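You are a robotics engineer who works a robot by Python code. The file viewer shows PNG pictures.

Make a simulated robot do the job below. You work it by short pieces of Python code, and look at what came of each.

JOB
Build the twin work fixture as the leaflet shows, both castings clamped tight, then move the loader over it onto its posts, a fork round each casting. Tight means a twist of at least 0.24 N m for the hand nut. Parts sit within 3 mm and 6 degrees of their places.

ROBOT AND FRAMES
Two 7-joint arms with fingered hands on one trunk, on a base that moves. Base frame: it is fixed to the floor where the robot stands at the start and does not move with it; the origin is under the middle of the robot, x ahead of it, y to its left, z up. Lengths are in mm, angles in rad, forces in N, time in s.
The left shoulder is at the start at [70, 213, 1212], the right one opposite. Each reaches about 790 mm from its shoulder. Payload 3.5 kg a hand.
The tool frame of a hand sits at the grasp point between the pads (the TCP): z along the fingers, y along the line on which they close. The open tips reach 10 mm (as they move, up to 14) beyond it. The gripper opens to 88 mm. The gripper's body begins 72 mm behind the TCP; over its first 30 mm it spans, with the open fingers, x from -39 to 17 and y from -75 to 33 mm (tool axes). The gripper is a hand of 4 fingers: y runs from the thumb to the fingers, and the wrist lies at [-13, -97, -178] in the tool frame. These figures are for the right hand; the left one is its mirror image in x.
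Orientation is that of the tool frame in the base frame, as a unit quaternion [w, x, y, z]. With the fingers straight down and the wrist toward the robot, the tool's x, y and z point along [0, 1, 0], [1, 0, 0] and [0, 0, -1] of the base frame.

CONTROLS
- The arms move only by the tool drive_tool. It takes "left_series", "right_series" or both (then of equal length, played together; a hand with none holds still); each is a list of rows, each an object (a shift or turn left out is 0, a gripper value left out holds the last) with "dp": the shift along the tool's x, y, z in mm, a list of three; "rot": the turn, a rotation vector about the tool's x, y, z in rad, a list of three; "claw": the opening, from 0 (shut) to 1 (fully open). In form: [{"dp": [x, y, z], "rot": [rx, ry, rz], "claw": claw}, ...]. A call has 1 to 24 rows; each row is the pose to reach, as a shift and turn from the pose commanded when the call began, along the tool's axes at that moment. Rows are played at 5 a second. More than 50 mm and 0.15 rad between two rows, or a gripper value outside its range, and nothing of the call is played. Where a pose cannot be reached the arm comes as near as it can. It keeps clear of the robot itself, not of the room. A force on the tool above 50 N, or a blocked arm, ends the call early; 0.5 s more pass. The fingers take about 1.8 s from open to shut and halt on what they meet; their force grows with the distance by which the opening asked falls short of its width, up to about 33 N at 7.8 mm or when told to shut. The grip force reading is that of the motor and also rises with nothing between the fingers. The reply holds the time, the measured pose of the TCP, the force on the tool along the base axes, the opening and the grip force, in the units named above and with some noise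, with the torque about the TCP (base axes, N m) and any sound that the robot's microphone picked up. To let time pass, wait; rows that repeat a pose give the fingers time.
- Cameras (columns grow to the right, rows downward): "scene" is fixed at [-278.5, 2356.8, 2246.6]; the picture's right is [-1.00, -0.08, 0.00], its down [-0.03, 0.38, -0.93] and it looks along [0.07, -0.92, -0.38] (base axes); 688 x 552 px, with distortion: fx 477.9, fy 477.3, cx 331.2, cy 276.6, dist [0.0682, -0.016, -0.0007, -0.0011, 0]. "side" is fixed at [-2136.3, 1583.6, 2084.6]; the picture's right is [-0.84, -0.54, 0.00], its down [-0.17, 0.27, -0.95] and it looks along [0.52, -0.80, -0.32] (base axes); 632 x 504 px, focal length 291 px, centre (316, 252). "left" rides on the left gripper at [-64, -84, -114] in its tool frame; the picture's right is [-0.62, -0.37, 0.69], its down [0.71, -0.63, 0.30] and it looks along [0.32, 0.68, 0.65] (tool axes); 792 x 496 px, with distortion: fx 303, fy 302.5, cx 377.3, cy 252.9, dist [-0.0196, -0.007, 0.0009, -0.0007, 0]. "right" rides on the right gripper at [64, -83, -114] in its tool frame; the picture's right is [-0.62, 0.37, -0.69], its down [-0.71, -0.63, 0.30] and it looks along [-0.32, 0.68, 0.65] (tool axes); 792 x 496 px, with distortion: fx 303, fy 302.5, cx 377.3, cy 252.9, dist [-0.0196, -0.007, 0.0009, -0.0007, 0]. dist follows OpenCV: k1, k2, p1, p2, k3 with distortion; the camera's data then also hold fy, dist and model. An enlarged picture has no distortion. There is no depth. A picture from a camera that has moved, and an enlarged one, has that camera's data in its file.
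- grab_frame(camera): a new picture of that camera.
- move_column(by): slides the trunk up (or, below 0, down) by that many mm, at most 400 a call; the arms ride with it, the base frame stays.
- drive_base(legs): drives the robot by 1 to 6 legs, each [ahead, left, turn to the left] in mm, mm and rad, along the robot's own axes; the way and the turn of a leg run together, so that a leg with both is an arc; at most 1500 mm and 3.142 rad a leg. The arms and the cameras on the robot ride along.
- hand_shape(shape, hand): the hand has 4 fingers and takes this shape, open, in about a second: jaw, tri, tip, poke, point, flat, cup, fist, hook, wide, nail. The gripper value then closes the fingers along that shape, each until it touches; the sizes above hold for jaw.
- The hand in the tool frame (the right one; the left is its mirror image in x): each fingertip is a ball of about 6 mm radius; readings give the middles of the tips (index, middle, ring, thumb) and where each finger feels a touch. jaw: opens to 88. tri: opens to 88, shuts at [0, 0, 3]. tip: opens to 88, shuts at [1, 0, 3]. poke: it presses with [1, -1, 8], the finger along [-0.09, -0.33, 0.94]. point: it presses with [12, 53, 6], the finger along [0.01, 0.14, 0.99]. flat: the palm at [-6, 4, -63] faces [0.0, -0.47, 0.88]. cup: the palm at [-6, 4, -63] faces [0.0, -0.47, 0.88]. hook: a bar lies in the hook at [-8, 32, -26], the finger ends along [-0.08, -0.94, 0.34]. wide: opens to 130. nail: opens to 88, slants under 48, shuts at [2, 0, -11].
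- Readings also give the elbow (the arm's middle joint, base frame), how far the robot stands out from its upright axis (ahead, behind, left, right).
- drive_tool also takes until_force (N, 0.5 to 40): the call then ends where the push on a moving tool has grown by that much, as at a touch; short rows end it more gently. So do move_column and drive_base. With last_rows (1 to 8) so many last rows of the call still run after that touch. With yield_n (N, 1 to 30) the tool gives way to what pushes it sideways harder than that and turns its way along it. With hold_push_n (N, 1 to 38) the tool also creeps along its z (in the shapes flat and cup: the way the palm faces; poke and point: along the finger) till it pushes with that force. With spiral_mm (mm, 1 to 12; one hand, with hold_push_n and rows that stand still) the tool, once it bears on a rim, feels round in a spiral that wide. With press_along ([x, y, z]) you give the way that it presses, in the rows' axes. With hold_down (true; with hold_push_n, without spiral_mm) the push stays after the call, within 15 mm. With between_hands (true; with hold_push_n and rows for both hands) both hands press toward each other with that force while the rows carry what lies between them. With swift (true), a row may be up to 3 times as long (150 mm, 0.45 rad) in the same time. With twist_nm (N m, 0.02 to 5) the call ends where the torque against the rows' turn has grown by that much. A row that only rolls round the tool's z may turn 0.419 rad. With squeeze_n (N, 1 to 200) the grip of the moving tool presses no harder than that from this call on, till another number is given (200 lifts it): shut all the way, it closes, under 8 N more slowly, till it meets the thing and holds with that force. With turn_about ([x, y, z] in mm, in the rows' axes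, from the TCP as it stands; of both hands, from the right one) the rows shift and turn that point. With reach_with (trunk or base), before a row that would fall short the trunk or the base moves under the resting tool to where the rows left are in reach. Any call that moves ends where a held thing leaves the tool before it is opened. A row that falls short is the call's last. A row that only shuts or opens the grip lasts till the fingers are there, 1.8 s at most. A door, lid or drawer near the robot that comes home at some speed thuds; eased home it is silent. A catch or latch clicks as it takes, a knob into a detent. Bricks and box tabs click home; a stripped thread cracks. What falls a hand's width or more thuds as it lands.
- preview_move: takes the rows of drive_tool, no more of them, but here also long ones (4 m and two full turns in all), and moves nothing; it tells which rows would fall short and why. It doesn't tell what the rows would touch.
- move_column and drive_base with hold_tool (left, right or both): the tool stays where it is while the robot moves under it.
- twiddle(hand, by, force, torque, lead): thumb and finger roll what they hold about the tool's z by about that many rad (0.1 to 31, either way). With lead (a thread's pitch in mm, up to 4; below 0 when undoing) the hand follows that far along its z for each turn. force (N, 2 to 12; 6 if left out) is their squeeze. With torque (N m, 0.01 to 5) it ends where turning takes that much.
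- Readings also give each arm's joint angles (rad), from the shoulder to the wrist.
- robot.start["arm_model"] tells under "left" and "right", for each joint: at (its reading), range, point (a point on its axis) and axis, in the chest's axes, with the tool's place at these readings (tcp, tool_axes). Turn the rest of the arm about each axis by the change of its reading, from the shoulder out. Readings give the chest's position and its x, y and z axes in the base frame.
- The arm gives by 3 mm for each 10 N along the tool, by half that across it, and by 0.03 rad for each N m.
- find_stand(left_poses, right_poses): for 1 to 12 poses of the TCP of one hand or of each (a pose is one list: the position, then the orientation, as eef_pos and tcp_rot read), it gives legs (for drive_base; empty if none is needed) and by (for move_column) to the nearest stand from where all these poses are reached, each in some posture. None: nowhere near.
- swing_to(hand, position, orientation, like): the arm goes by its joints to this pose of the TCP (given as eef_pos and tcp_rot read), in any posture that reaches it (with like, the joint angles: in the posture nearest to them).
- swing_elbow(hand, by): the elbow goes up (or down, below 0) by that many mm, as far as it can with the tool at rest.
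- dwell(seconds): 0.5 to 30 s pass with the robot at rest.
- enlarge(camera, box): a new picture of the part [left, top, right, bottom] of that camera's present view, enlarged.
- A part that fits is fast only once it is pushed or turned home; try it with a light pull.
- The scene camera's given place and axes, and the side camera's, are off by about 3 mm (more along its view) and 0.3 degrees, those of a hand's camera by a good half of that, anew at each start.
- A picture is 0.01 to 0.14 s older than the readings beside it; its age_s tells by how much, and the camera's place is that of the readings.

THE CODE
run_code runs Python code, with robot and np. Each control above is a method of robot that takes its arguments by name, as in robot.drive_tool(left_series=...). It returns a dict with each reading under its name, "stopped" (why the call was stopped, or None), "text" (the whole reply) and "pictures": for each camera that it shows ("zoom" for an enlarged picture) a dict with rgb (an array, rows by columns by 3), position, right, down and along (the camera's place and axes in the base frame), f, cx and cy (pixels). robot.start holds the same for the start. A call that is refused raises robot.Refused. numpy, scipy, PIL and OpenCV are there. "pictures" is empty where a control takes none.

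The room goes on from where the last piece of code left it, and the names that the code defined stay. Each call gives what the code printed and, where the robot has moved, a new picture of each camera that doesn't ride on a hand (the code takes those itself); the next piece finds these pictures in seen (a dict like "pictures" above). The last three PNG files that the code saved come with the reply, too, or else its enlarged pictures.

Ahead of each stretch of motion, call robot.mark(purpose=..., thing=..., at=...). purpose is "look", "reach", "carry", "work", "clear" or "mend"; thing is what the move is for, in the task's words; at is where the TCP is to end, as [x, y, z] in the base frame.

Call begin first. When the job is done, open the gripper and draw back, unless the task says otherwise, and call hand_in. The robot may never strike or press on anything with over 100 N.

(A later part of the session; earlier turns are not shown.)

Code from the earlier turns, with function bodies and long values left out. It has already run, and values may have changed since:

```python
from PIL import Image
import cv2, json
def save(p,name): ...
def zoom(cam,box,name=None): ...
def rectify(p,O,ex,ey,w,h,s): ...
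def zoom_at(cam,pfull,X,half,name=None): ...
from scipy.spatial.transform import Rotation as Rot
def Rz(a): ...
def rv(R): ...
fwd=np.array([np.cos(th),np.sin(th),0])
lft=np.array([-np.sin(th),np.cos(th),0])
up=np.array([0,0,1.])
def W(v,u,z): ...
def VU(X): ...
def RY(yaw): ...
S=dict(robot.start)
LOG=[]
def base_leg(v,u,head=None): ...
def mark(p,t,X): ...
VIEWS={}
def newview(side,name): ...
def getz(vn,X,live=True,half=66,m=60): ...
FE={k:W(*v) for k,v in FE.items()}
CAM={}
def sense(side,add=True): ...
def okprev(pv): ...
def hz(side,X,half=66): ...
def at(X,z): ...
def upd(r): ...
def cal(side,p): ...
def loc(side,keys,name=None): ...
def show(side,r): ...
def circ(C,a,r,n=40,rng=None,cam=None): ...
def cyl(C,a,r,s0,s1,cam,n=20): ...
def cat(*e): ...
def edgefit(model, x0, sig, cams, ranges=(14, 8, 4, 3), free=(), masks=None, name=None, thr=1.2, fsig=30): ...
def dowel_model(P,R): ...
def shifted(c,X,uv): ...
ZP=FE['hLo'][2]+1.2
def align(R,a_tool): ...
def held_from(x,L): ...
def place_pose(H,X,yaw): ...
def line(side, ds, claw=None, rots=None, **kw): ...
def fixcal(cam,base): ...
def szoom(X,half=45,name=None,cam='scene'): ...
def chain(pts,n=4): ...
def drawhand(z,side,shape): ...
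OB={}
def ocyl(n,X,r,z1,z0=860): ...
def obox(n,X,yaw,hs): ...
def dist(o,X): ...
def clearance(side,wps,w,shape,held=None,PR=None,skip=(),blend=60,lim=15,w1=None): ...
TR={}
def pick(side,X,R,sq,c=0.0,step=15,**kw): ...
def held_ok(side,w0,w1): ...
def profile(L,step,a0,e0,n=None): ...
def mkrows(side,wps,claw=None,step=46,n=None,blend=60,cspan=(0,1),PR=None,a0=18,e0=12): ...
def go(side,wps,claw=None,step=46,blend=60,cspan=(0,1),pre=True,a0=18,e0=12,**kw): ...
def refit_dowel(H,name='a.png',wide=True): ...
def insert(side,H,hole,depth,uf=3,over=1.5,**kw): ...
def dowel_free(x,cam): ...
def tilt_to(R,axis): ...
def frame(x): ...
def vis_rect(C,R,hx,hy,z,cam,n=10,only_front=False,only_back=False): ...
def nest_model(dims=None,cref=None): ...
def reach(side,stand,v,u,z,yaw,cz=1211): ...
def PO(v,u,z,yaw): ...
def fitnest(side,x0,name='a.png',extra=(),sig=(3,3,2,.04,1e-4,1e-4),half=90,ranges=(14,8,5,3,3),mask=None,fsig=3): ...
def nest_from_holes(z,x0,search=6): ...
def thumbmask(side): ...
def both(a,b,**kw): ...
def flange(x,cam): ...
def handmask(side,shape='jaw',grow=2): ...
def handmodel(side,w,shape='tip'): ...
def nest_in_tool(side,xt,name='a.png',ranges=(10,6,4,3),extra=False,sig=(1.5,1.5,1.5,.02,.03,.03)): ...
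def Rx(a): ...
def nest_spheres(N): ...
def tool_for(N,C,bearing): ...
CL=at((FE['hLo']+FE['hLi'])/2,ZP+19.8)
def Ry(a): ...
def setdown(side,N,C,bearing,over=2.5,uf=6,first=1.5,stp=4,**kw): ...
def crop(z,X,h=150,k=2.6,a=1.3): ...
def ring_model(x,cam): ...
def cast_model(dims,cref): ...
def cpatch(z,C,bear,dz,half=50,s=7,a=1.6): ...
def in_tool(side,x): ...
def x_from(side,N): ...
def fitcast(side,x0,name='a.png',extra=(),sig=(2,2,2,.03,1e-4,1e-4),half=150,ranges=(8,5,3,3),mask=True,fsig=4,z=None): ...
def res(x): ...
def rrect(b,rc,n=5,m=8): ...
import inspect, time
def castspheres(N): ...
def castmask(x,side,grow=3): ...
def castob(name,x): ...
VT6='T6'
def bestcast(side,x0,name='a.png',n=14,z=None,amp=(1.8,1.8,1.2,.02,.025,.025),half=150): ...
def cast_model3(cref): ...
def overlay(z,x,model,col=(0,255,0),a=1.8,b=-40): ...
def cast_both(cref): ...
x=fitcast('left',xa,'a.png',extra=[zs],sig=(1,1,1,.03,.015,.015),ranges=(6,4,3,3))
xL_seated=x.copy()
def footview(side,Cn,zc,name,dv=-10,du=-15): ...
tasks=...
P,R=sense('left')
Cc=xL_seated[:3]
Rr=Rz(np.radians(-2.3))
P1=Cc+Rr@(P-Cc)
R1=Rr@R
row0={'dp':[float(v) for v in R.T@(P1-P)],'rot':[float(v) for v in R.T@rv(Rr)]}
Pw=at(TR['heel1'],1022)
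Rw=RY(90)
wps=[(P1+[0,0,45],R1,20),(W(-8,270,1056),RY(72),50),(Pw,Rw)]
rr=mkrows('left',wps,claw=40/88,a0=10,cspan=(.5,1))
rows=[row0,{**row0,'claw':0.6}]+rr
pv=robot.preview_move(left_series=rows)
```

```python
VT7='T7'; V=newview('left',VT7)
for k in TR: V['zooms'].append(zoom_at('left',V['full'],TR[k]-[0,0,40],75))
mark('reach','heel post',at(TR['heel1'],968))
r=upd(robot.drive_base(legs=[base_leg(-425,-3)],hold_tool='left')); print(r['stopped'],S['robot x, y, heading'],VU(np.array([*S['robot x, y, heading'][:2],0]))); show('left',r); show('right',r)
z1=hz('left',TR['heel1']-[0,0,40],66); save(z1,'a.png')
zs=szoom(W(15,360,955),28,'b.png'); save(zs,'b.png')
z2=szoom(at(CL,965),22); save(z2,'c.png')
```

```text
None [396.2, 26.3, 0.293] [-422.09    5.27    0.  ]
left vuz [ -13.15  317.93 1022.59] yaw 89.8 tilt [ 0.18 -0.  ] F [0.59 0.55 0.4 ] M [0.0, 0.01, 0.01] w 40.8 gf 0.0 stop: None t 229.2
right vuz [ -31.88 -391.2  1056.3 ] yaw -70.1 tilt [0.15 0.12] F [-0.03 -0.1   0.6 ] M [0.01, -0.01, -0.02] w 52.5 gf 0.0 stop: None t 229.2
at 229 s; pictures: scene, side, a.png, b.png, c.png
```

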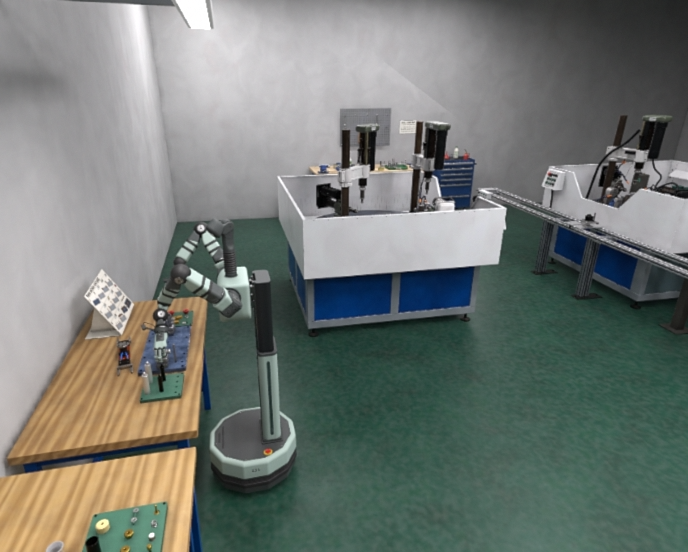

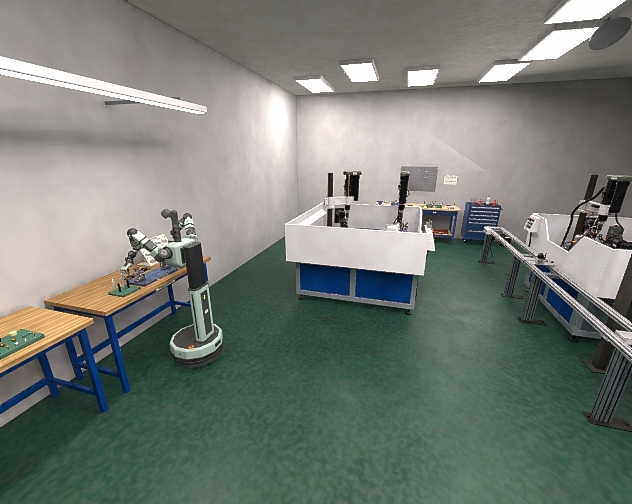

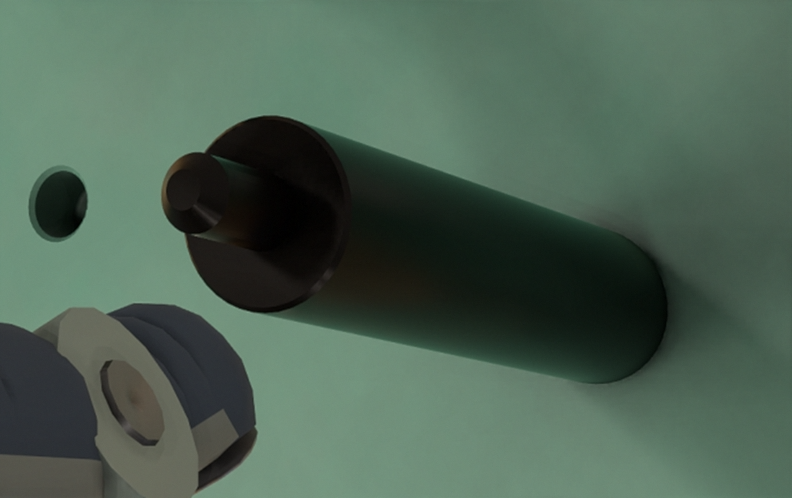

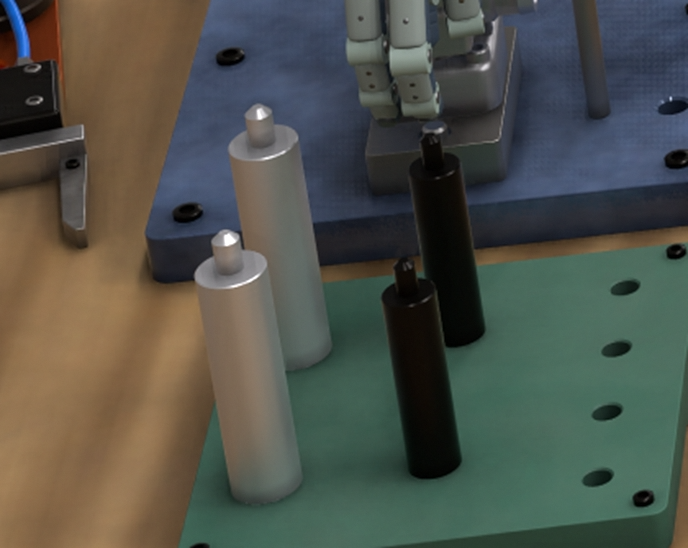

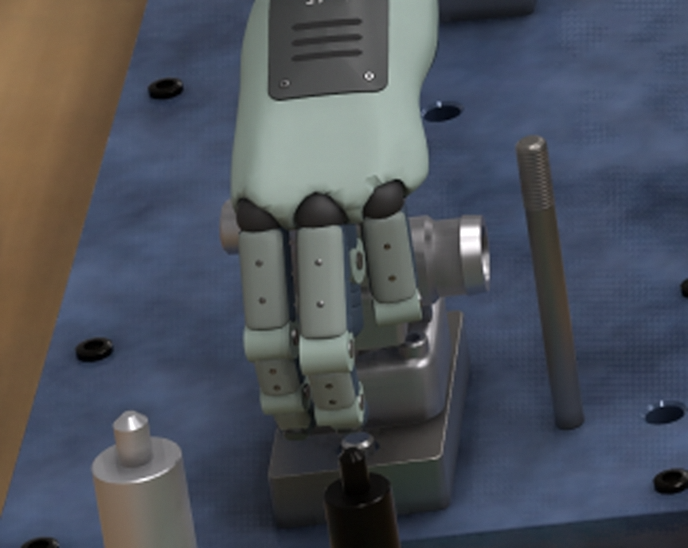

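```python
def post_model(D=None,foot=False):
    # x: shoulder centre, tilts; D: r, L, rpin, Lpin(cyl), Ltip, rtip
    def m(x,cam):
        d=x[5:] if D is None else D; C=x[:3]; a=Rot.from_rotvec([x[3],x[4],0]).apply([0,0,1.])
        e=[cyl(C,a,d[0],-d[1]+1,-1.5,cam,30),circ(C-a*.3,a,d[0]-.15,26,rng=(25,140),cam=cam),circ(C-a*.3,a,d[0]-.15,26,rng=(-140,-25),cam=cam),circ(C-a*(d[1]-.3),a,d[0]-.1,24,rng=(-80,80),cam=cam),
           cyl(C,a,d[2],1,d[3]-.5,cam,8),circ(C+a*d[3],a,d[2],14,rng=(-130,130),cam=cam),circ(C+a*d[4],a,d[5],10)]
        if foot: e+=[cyl(C,a,6,-d[1]-foot+2.5,-d[1]-7,cam,6)]
        return cat(*e)
    return m
res={}
for k,D0,zsh in(('heel1',[10,79,4,9,12,2],977),('post1',[14,98,5,10,14,2],997),('heel2',[10,79,4,9,12,2],977),('post2',[14,98,5,10,14,2],997)):
    X=at(TR[k],zsh)
    if k[0]=='p': X=X
    zz=hz('left',X-[0,0,30],80); z6=getz(VT6,X-[0,0,40],live=False,m=60); cams=[zz,zs]+([cal('left',z6)] if z6 is not None else [])
    x,sd=edgefit(post_model(),np.array([*X,0,0,*D0],float),np.array([4,4,4,.003,.003,2,4,1,3,3,1]),cams,ranges=(20,12,8,5,3,3),free=(1,2),fsig=2,name={'heel1':'a.png','post1':'b.png'}.get(k,'/tmp/t.png'),thr=.8)
    print(k,VU(x[:3]),np.degrees(x[3:5]),x[5:],sd[:3],edgefit.off[1:].ravel()); res[k]=x
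```

```text
heel1 [-14.76 318.55 977.96] [0.11 0.03] [ 9.92 78.82  3.99  8.   14.26  1.99] [0.13 0.09 0.25] [-1.33  2.39 -2.42  8.29]
post1 [ 46.76 318.82 995.6 ] [ 0.07 -0.08] [13.07 97.45  4.99 13.44 16.42  2.  ] [0.04 0.11 0.19] [-1.84 -1.6  -7.29  2.18]
heel2 [-14.15 408.46 977.54] [0.18 0.18] [ 9.87 79.01  3.78  8.01 10.94  2.51] [0.11 0.16 0.18] [-0.96  0.56 -6.75 10.47]
post2 [ 47.58 408.86 995.75] [-0.12  0.07] [13.01 97.53  4.95 13.22 14.79  0.27] [0.05 0.15 0.14] [-2.07 -1.42 -9.82  7.42]
at 229 s; pictures: a.png, b.png, t.png
```

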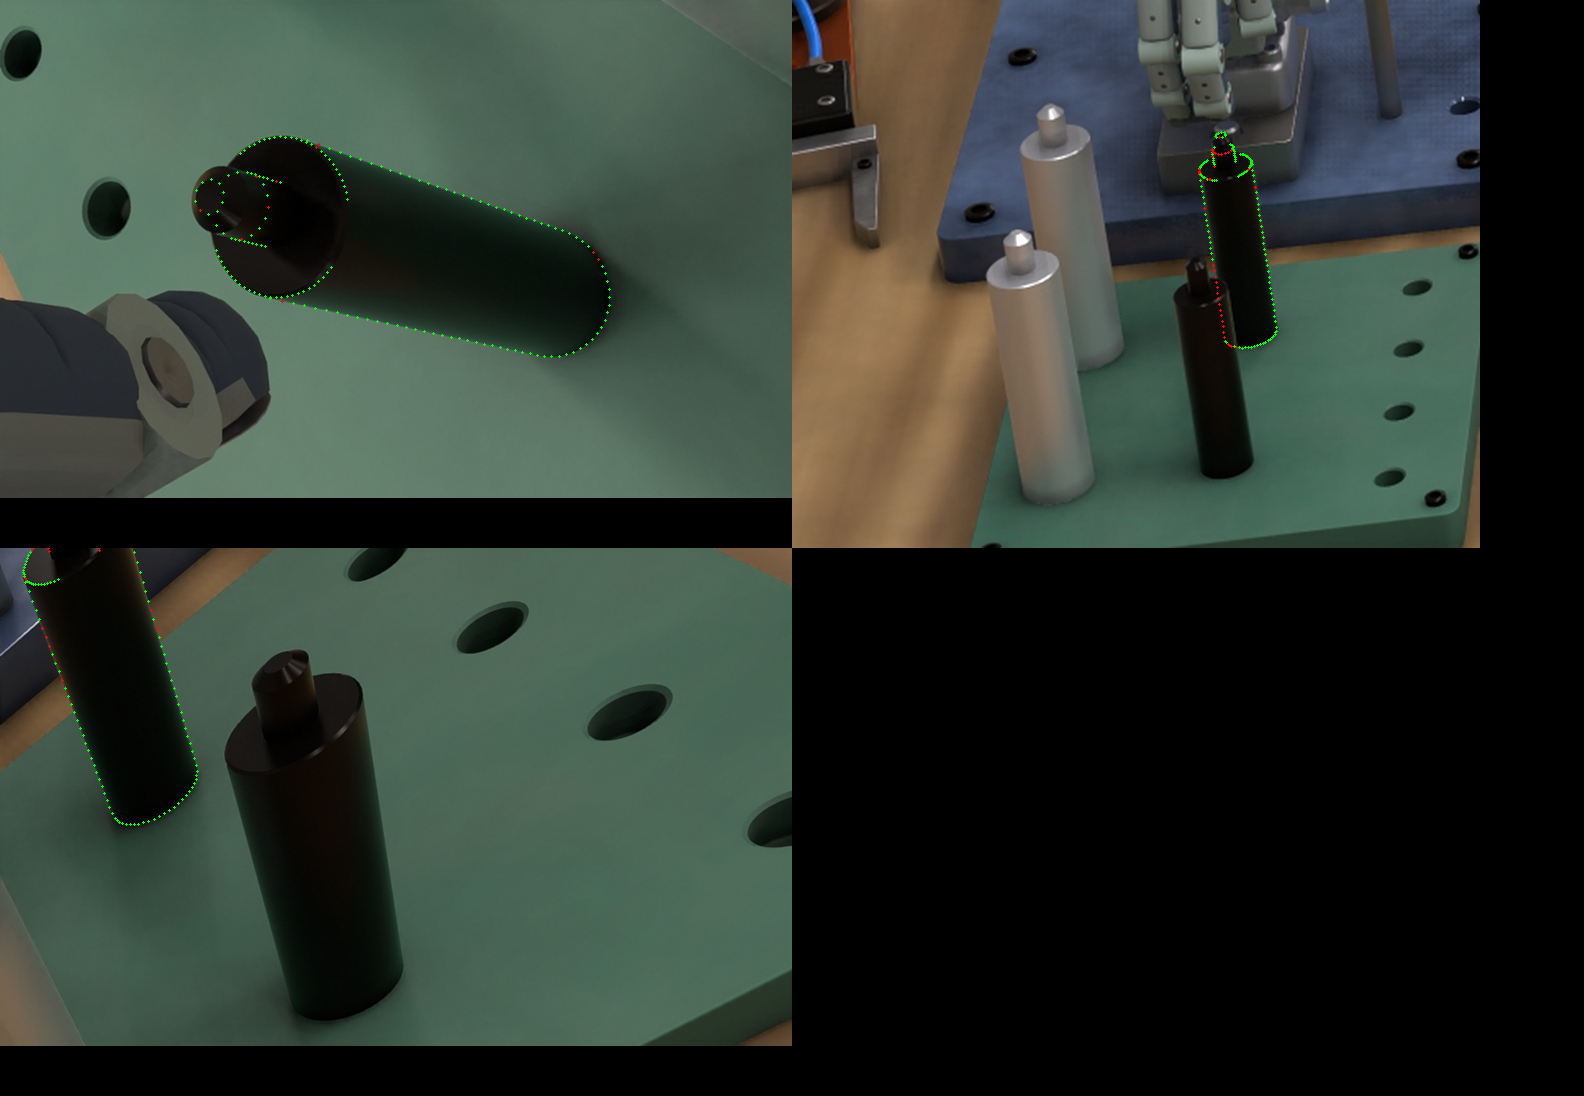

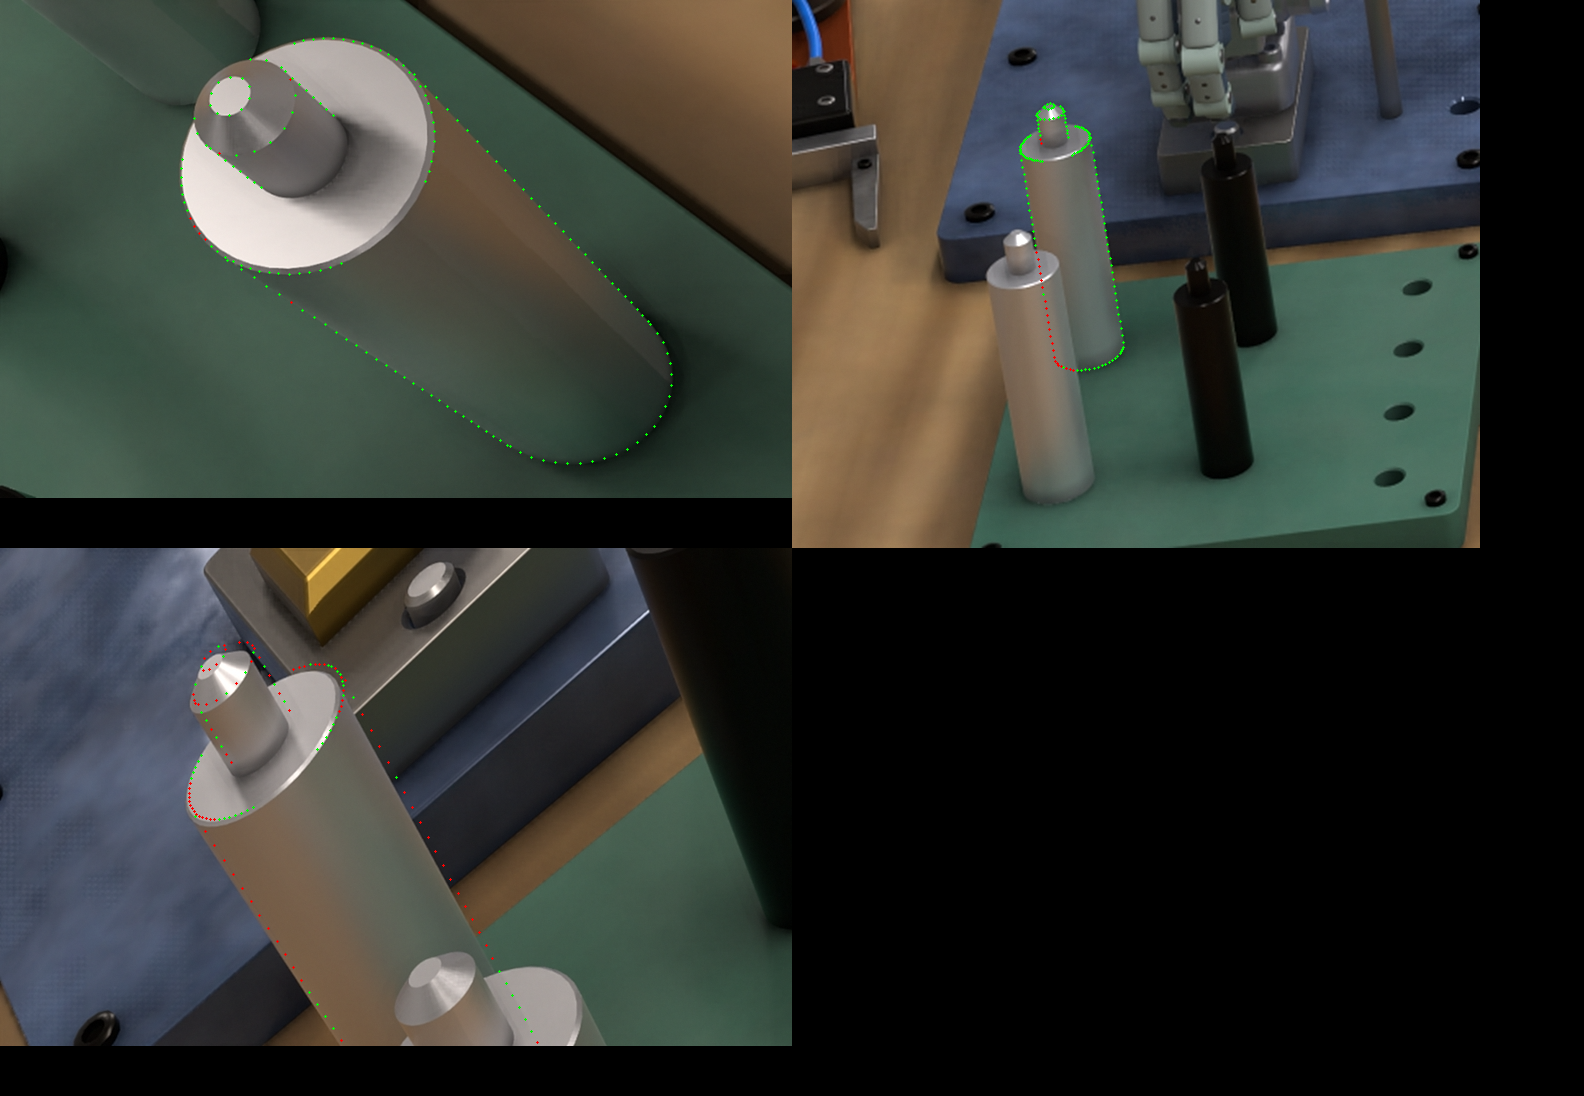

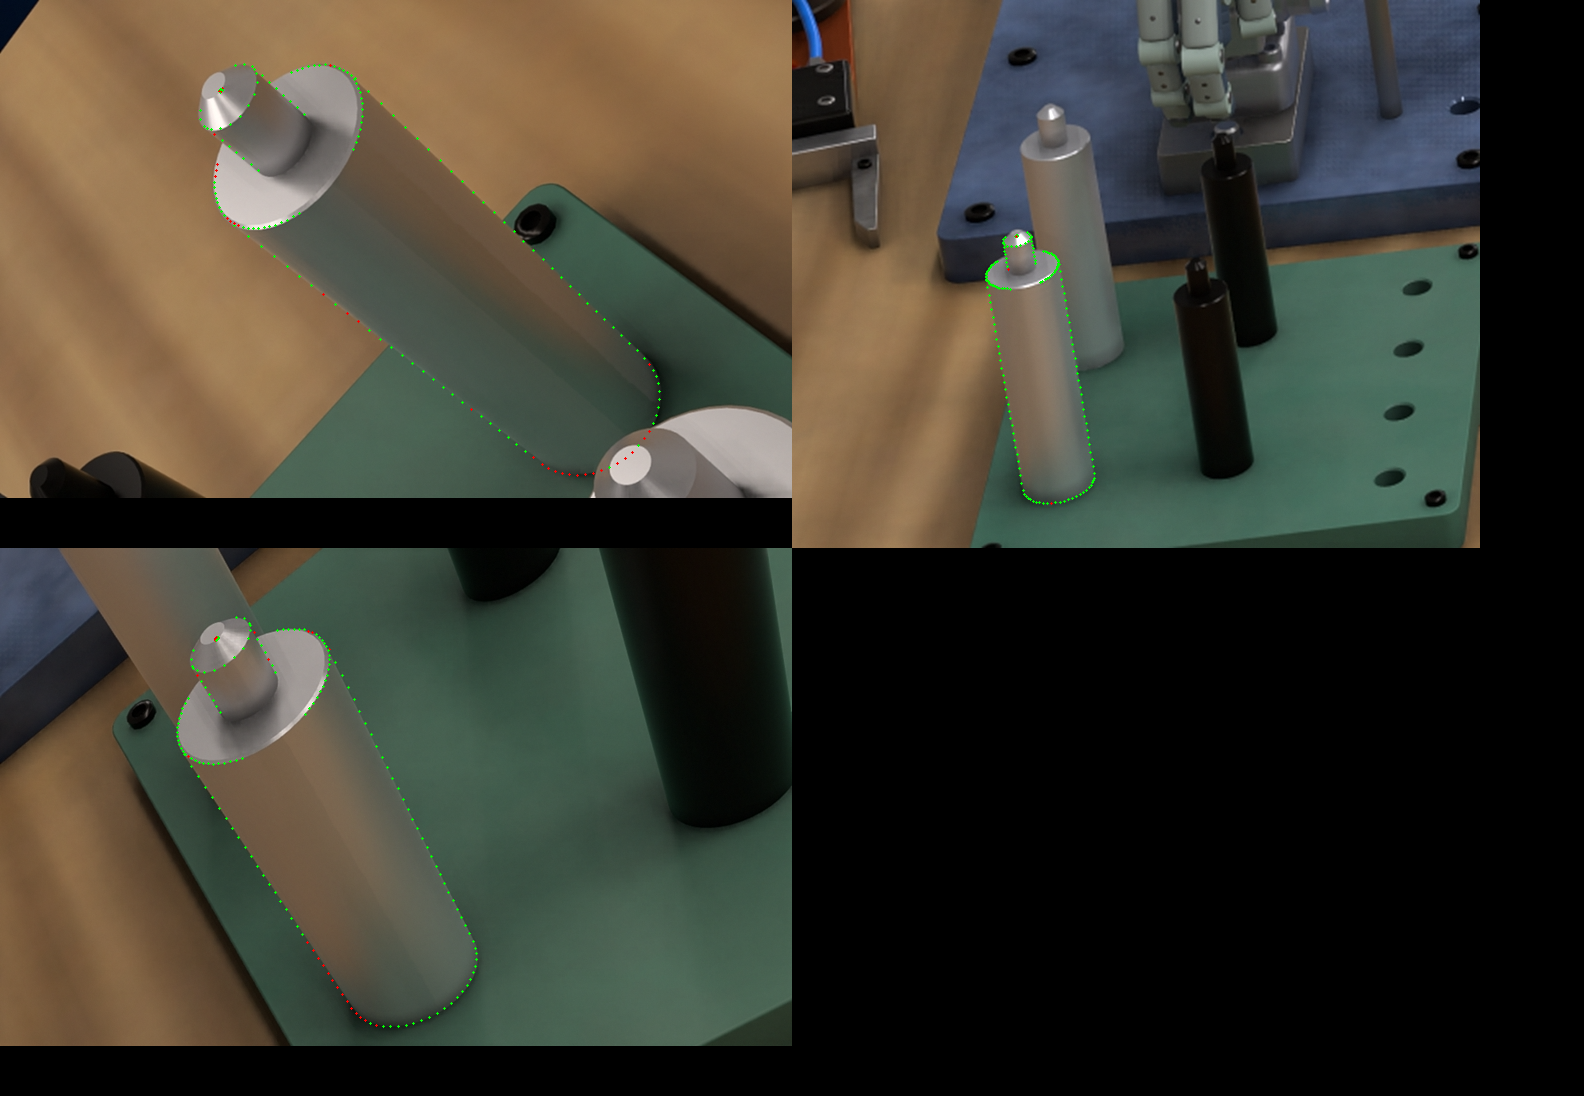

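```python
DH=np.array([9.95,79.0,4.0,12.0,14.2,2.0]); DP=np.array([13.03,97.5,5.0,13.4,16.4,2.0])
POS={k:res[k][:3].copy() for k in res}
def fitpost(side,x0,D,name='a.png',scene=True,sig=(2,2,2,.03,.03),half=110,ranges=(12,8,5,3,3),foot=False,fsig=3,shalf=20):
    sense(side); z=hz(side,np.array(x0[:3])-[0,0,35],half); cams=[z]
    if scene: cams.append(szoom(np.array(x0[:3])-[0,0,45],shalf))
    x,sd=edgefit(post_model(D,foot),np.array(x0,float),np.array(sig),cams,ranges=ranges,free=(1,),fsig=fsig,name=name,thr=.8,masks=[handmask(side,grow=1)(z),None][:len(cams)])
    a=Rot.from_rotvec([x[3],x[4],0]).apply([0,0,1.]); print('post shoulder',VU(x[:3]),'lean v,u',np.degrees([a@fwd,a@lft]),'foot',VU(x[:3]-a*D[1]),'sd',sd[:3],np.degrees(sd[3:]),edgefit.off[1:].ravel()); return x
def postH(side,x,L):
    P,R=sense(side); a=Rot.from_rotvec([x[3],x[4],0]).apply([0,0,-1.]); at_=R.T@a; top=R.T@(x[:3]-P)
    return dict(a=at_,top=top,bot=top+L*at_)
def postx(side,H):
    P,R=sense(side); a=-(R@H['a']); t=np.cross(up,a); return np.array([*(P+R@H['top']),t[0],t[1]])
x=fitpost('left',[*POS['heel1'],0,0],DH,sig=(2,2,.5,.002,.002),name=None)
Rp=RY(90); Pp=x[:3]+Rp@[0,0.8,8]
clearance('left',[(Pp,Rp)],40,'tri',skip=('heel1',),lim=25)
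rows=mkrows('left',[(Pp+[0,0,25],Rp,10),(Pp,Rp)],step=18,e0=6); last=dict(rows[-1]); last['claw']=0
r=upd(robot.drive_tool(left_series=rows+[last],squeeze_n=22)); show('left',r); print(S['left_fingertips'])
x=fitpost('left',x,DH)
H=postH('left',x,79+15); print(H)
```

```text
post shoulder [-14.99 318.86 977.55] lean v,u [-0.04 -0.08] foot [-14.94 318.97 898.55] sd [0.12 0.09 0.23] [0.04 0.05] [-2.09  0.96]
clearance {}
left vuz [-13.77 318.76 970.43] yaw 89.7 tilt [ 0.17 -0.13] F [-0.2   0.69  0.8 ] M [0.02, -0.02, -0.01] w 11.9 gf 15.0 stop: None t 232.9
    left_touch : [[-5.8, 7.9, 3.0], [5.4, 7.5, 5.1], None, [0.7, -10.8, 2.0]]
[[-8.7, 9.8, 2.6], [7.8, 9.1, 3.2], [21.4, -5.8, -51.8], [0.4, -14.9, 1.8]]
post shoulder [-14.32 319.09 977.01] lean v,u [-0.39  0.39] foot [-13.78 318.55 898.02] sd [0.21 0.2  0.34] [0.11 0.08] [ 3.04 -2.58]
{'a': array([-0., -0.,  1.]), 'top': array([ 0.53,  0.31, -6.59]), 'bot': array([ 0.16, -0.12, 87.41])}
at 233 s; pictures: scene, side, a.png
```

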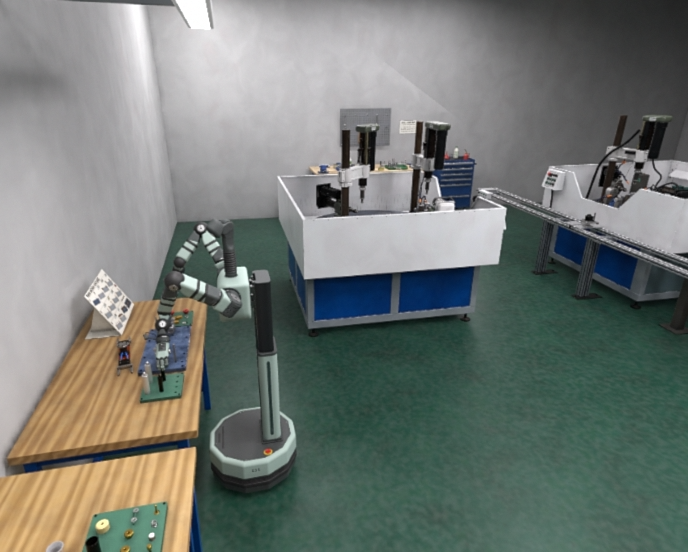

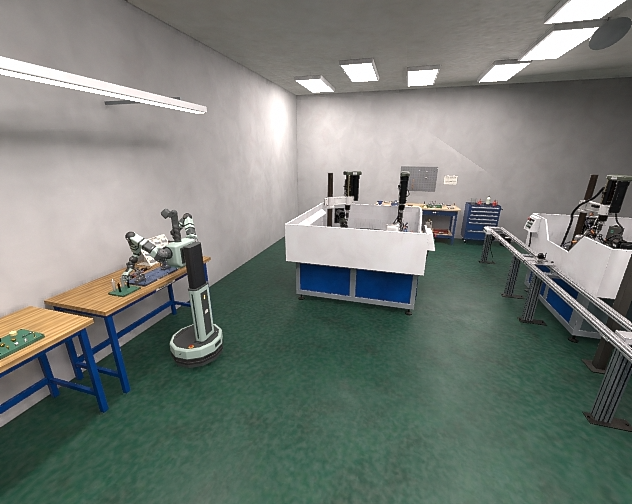

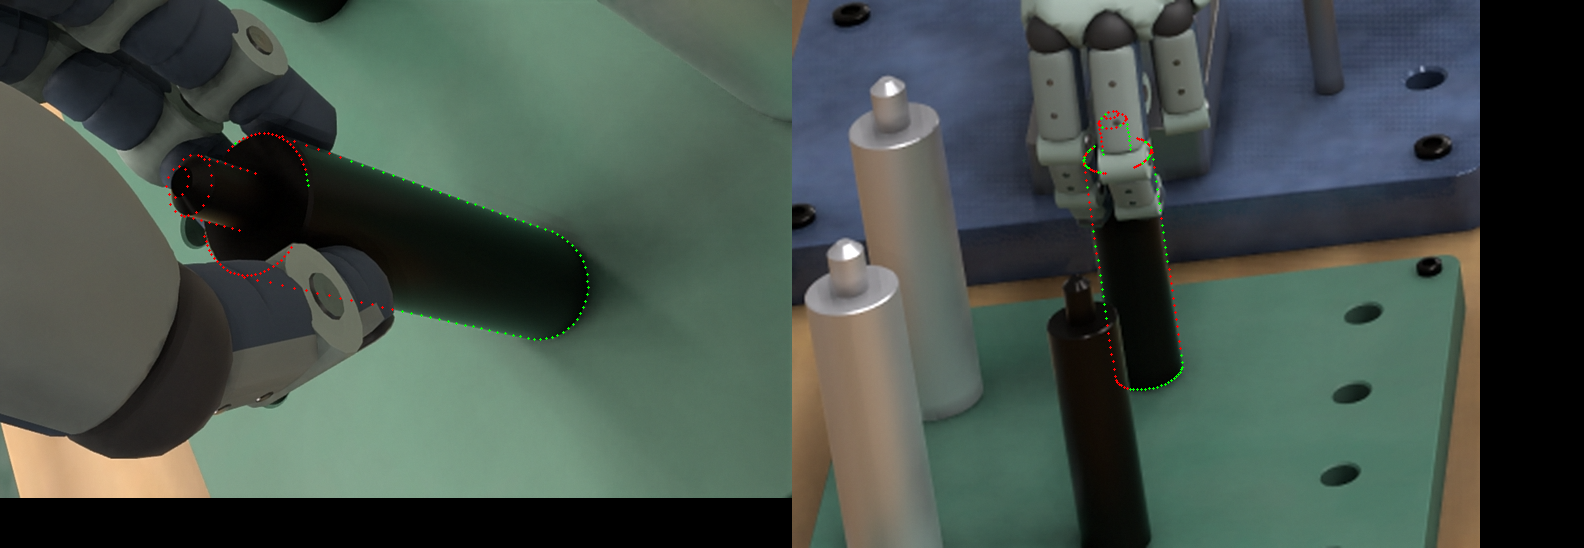

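```python
def postspheres(H,r): return np.array([[*(H['top']+H['a']*s),r] for s in np.linspace(r,np.linalg.norm(H['bot']-H['top'])-15-r,8)]+[[*(H['bot']-H['a']*6),6]])
P,R=sense('left'); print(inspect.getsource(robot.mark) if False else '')
Ph,Rh=place_pose(H,at(FE['heelL'],ZP+5),92)
wps=[(P+[0,0,27],R,7),(W(-84,255,Ph[2]+1),RY(91),50),(Ph,Rh)]
clearance('left',wps,14,'tri',held=postspheres(H,10),skip=('heel1','trayL'),lim=25)
mark('carry','heel post',Ph-[0,0,20])
r=go('left',wps,step=12,a0=2.5,e0=4)
print(S['left_fingertips'])
vn=loc('left',['bNL','bFL','bNl','bFl','postL','heelL'],'b.png'); save(VIEWS[vn]['full'],'c.png')
x=fitpost('left',postx('left',H),DH); H2=postH('left',x,94); print(H2)
```

```text
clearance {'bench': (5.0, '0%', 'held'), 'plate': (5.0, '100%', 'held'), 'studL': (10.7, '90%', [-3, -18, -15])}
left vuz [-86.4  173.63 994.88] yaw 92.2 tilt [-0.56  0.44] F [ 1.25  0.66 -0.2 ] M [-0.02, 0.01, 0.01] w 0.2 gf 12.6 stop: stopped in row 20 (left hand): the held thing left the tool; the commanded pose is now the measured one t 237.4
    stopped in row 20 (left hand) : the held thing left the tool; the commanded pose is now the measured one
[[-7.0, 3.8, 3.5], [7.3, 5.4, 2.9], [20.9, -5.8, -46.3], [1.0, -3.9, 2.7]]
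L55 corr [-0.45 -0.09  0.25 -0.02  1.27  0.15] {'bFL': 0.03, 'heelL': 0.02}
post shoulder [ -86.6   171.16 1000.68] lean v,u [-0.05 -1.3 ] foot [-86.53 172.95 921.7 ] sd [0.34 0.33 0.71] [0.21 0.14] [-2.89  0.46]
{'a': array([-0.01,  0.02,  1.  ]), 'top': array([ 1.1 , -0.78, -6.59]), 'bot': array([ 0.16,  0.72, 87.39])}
at 238 s; pictures: scene, side, b.png, c.png, a.png
```

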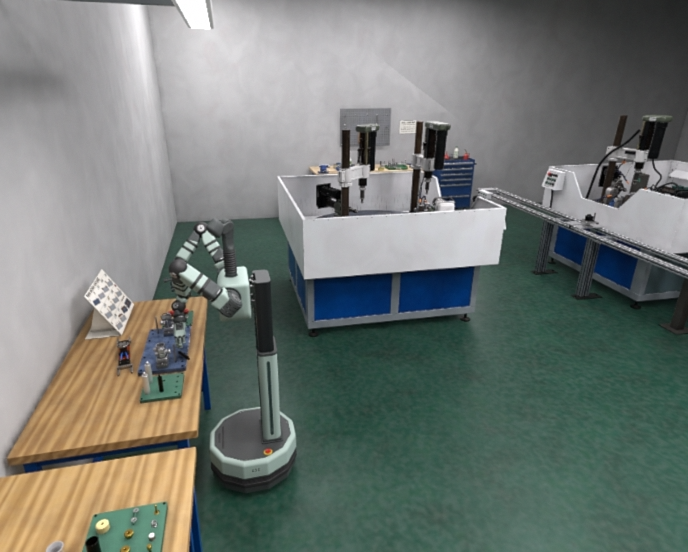

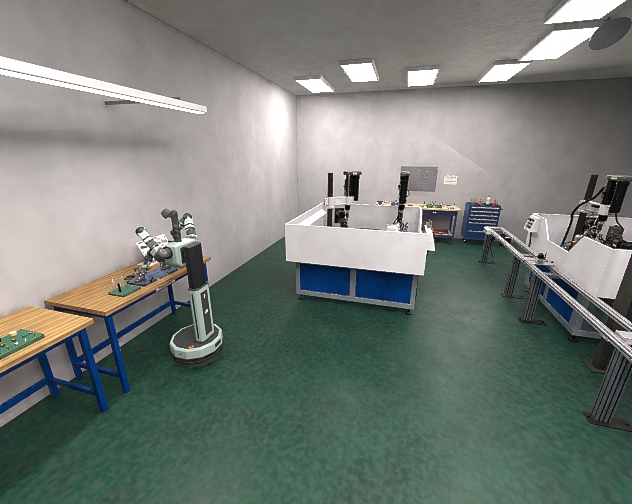

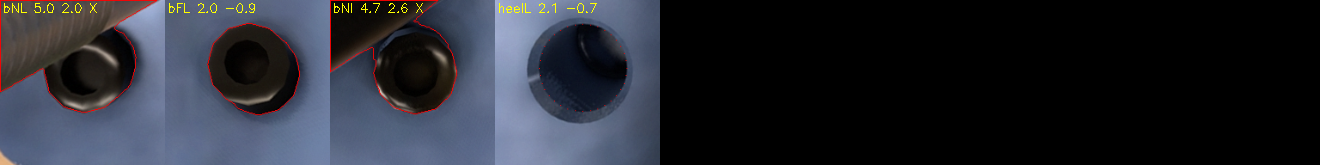

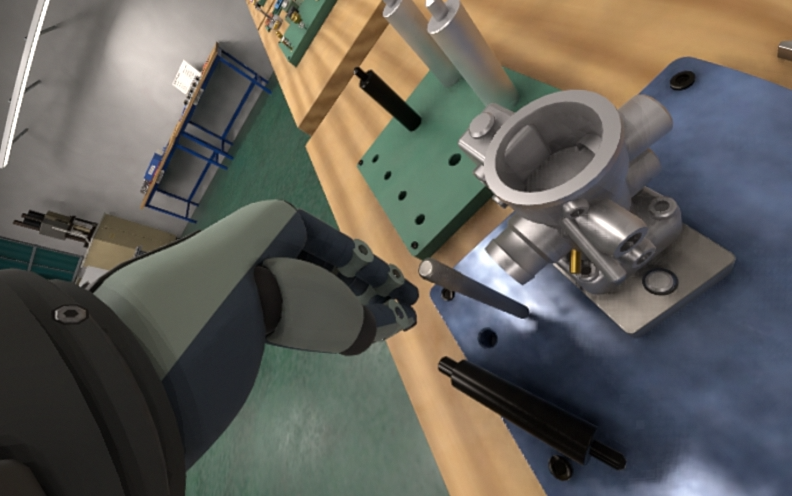

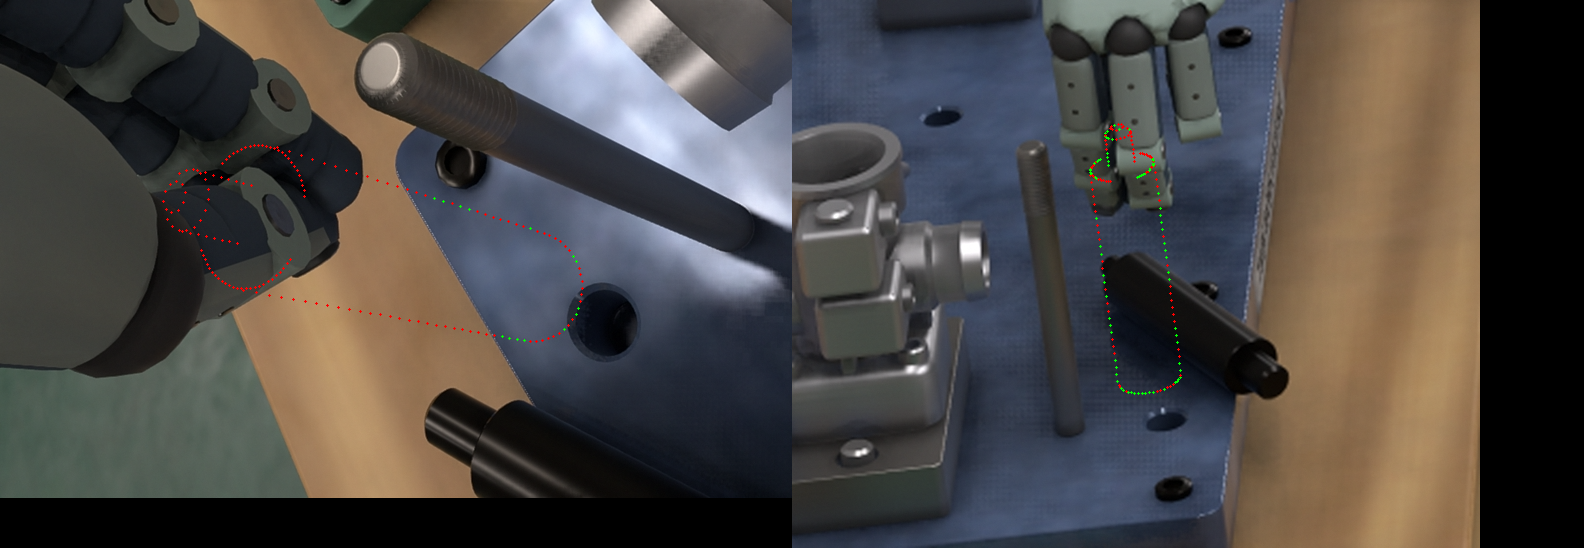

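```python
print(LOG[-1]['text'])
vn=loc('left',['bFL','heelL','bFl'],None); save(VIEWS[vn]['full'],'c.png')
za=zoom('left',[410,335,650,486]); save(za,'a.png')
zs=szoom(W(-90,100,912),24); save(zs,'b.png')
print([ (k,VU(FE[k])) for k in('bNL','bNl','bNr','heelL')], OB['plate'], VU(OB['plate'][1]))
```

```text
clock: 237.4
left_eef_pos: [665.4, 286.9, 996.5]
left_tcp_rot: [-0.005, -0.168, 0.986, 0.003]
left_wrist_force: [1.0, 1.0, -0.2]
left_moment: [-0.02, 0.01, 0.01]
left_grip_width: 0.2
left_finger_force: 12.6
left_shape: tri
left_fingertips: [[-7.0, 3.8, 3.5], [7.3, 5.4, 2.9], [20.9, -5.8, -46.3], [1.0, -3.9, 2.7]]
left_joint angles: [2.363, -0.065, 0.806, 2.272, 1.122, -0.525, 1.932]
left_elbow: [623.3, 273.5, 1414.9]
right_eef_pos: [886.9, -236.4, 1057.9]
right_tcp_rot: [-0.002, 0.948, 0.318, 0.001]
right_wrist_force: [0.5, 0.1, 0.4]
right_moment: [-0.01, 0.01, -0.01]
right_grip_width: 52.5
right_finger_force: 0.1
right_shape: tri
right_fingertips: [[9.1, 32.6, 4.4], [-7.8, 31.9, 3.0], [-20.8, -6.6, -46.4], [-0.2, -33.8, 2.2]]
right_joint angles: [2.756, 0.487, 0.155, 2.292, 1.066, 0.002, 0.822]
right_elbow: [685.5, -251.5, 1451.3]
left joints allow a turn about the tool's z of: [0.524, -1.745]
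trunk travel left (down, up): [-783.0, 57.0]
robot x, y, heading: [396.1, 26.5, 0.293]
stands out: [439.0, 265.0, 274.0, 451.0]
chest position: [400.0, 22.5, 1220.3]
chest axes: [[0.9562, 0.2926, -0.0026], [-0.2926, 0.9562, 0.0006], [0.0027, 0.0002, 1.0]]
stopped in row 20 (left hand): the held thing left the tool; the commanded pose is now the measured one
L56 corr [-0.53 -0.74 -0.07 -1.48  0.79  1.  ] {'bFL': 0.07, 'heelL': 0.03}
[('bNL', array([-93.21, 213.85, 903.47])), ('bNl', array([-94.33,  89.81, 903.46])), ('bNr', array([-96.09, -89.98, 903.46])), ('heelL', array([-87.76, 167.88, 901.06]))] ('box', array([803.75, 145.91, 890.  ]), array([[ 0.96, -0.29,  0.  ],
       [ 0.29,  0.96,  0.  ],
       [ 0.  ,  0.  ,  1.  ]]), array([110. , 228. ,  12.3])) [  2.6  -0.9 890. ]
at 238 s; pictures: c.png, a.png, b.png
```

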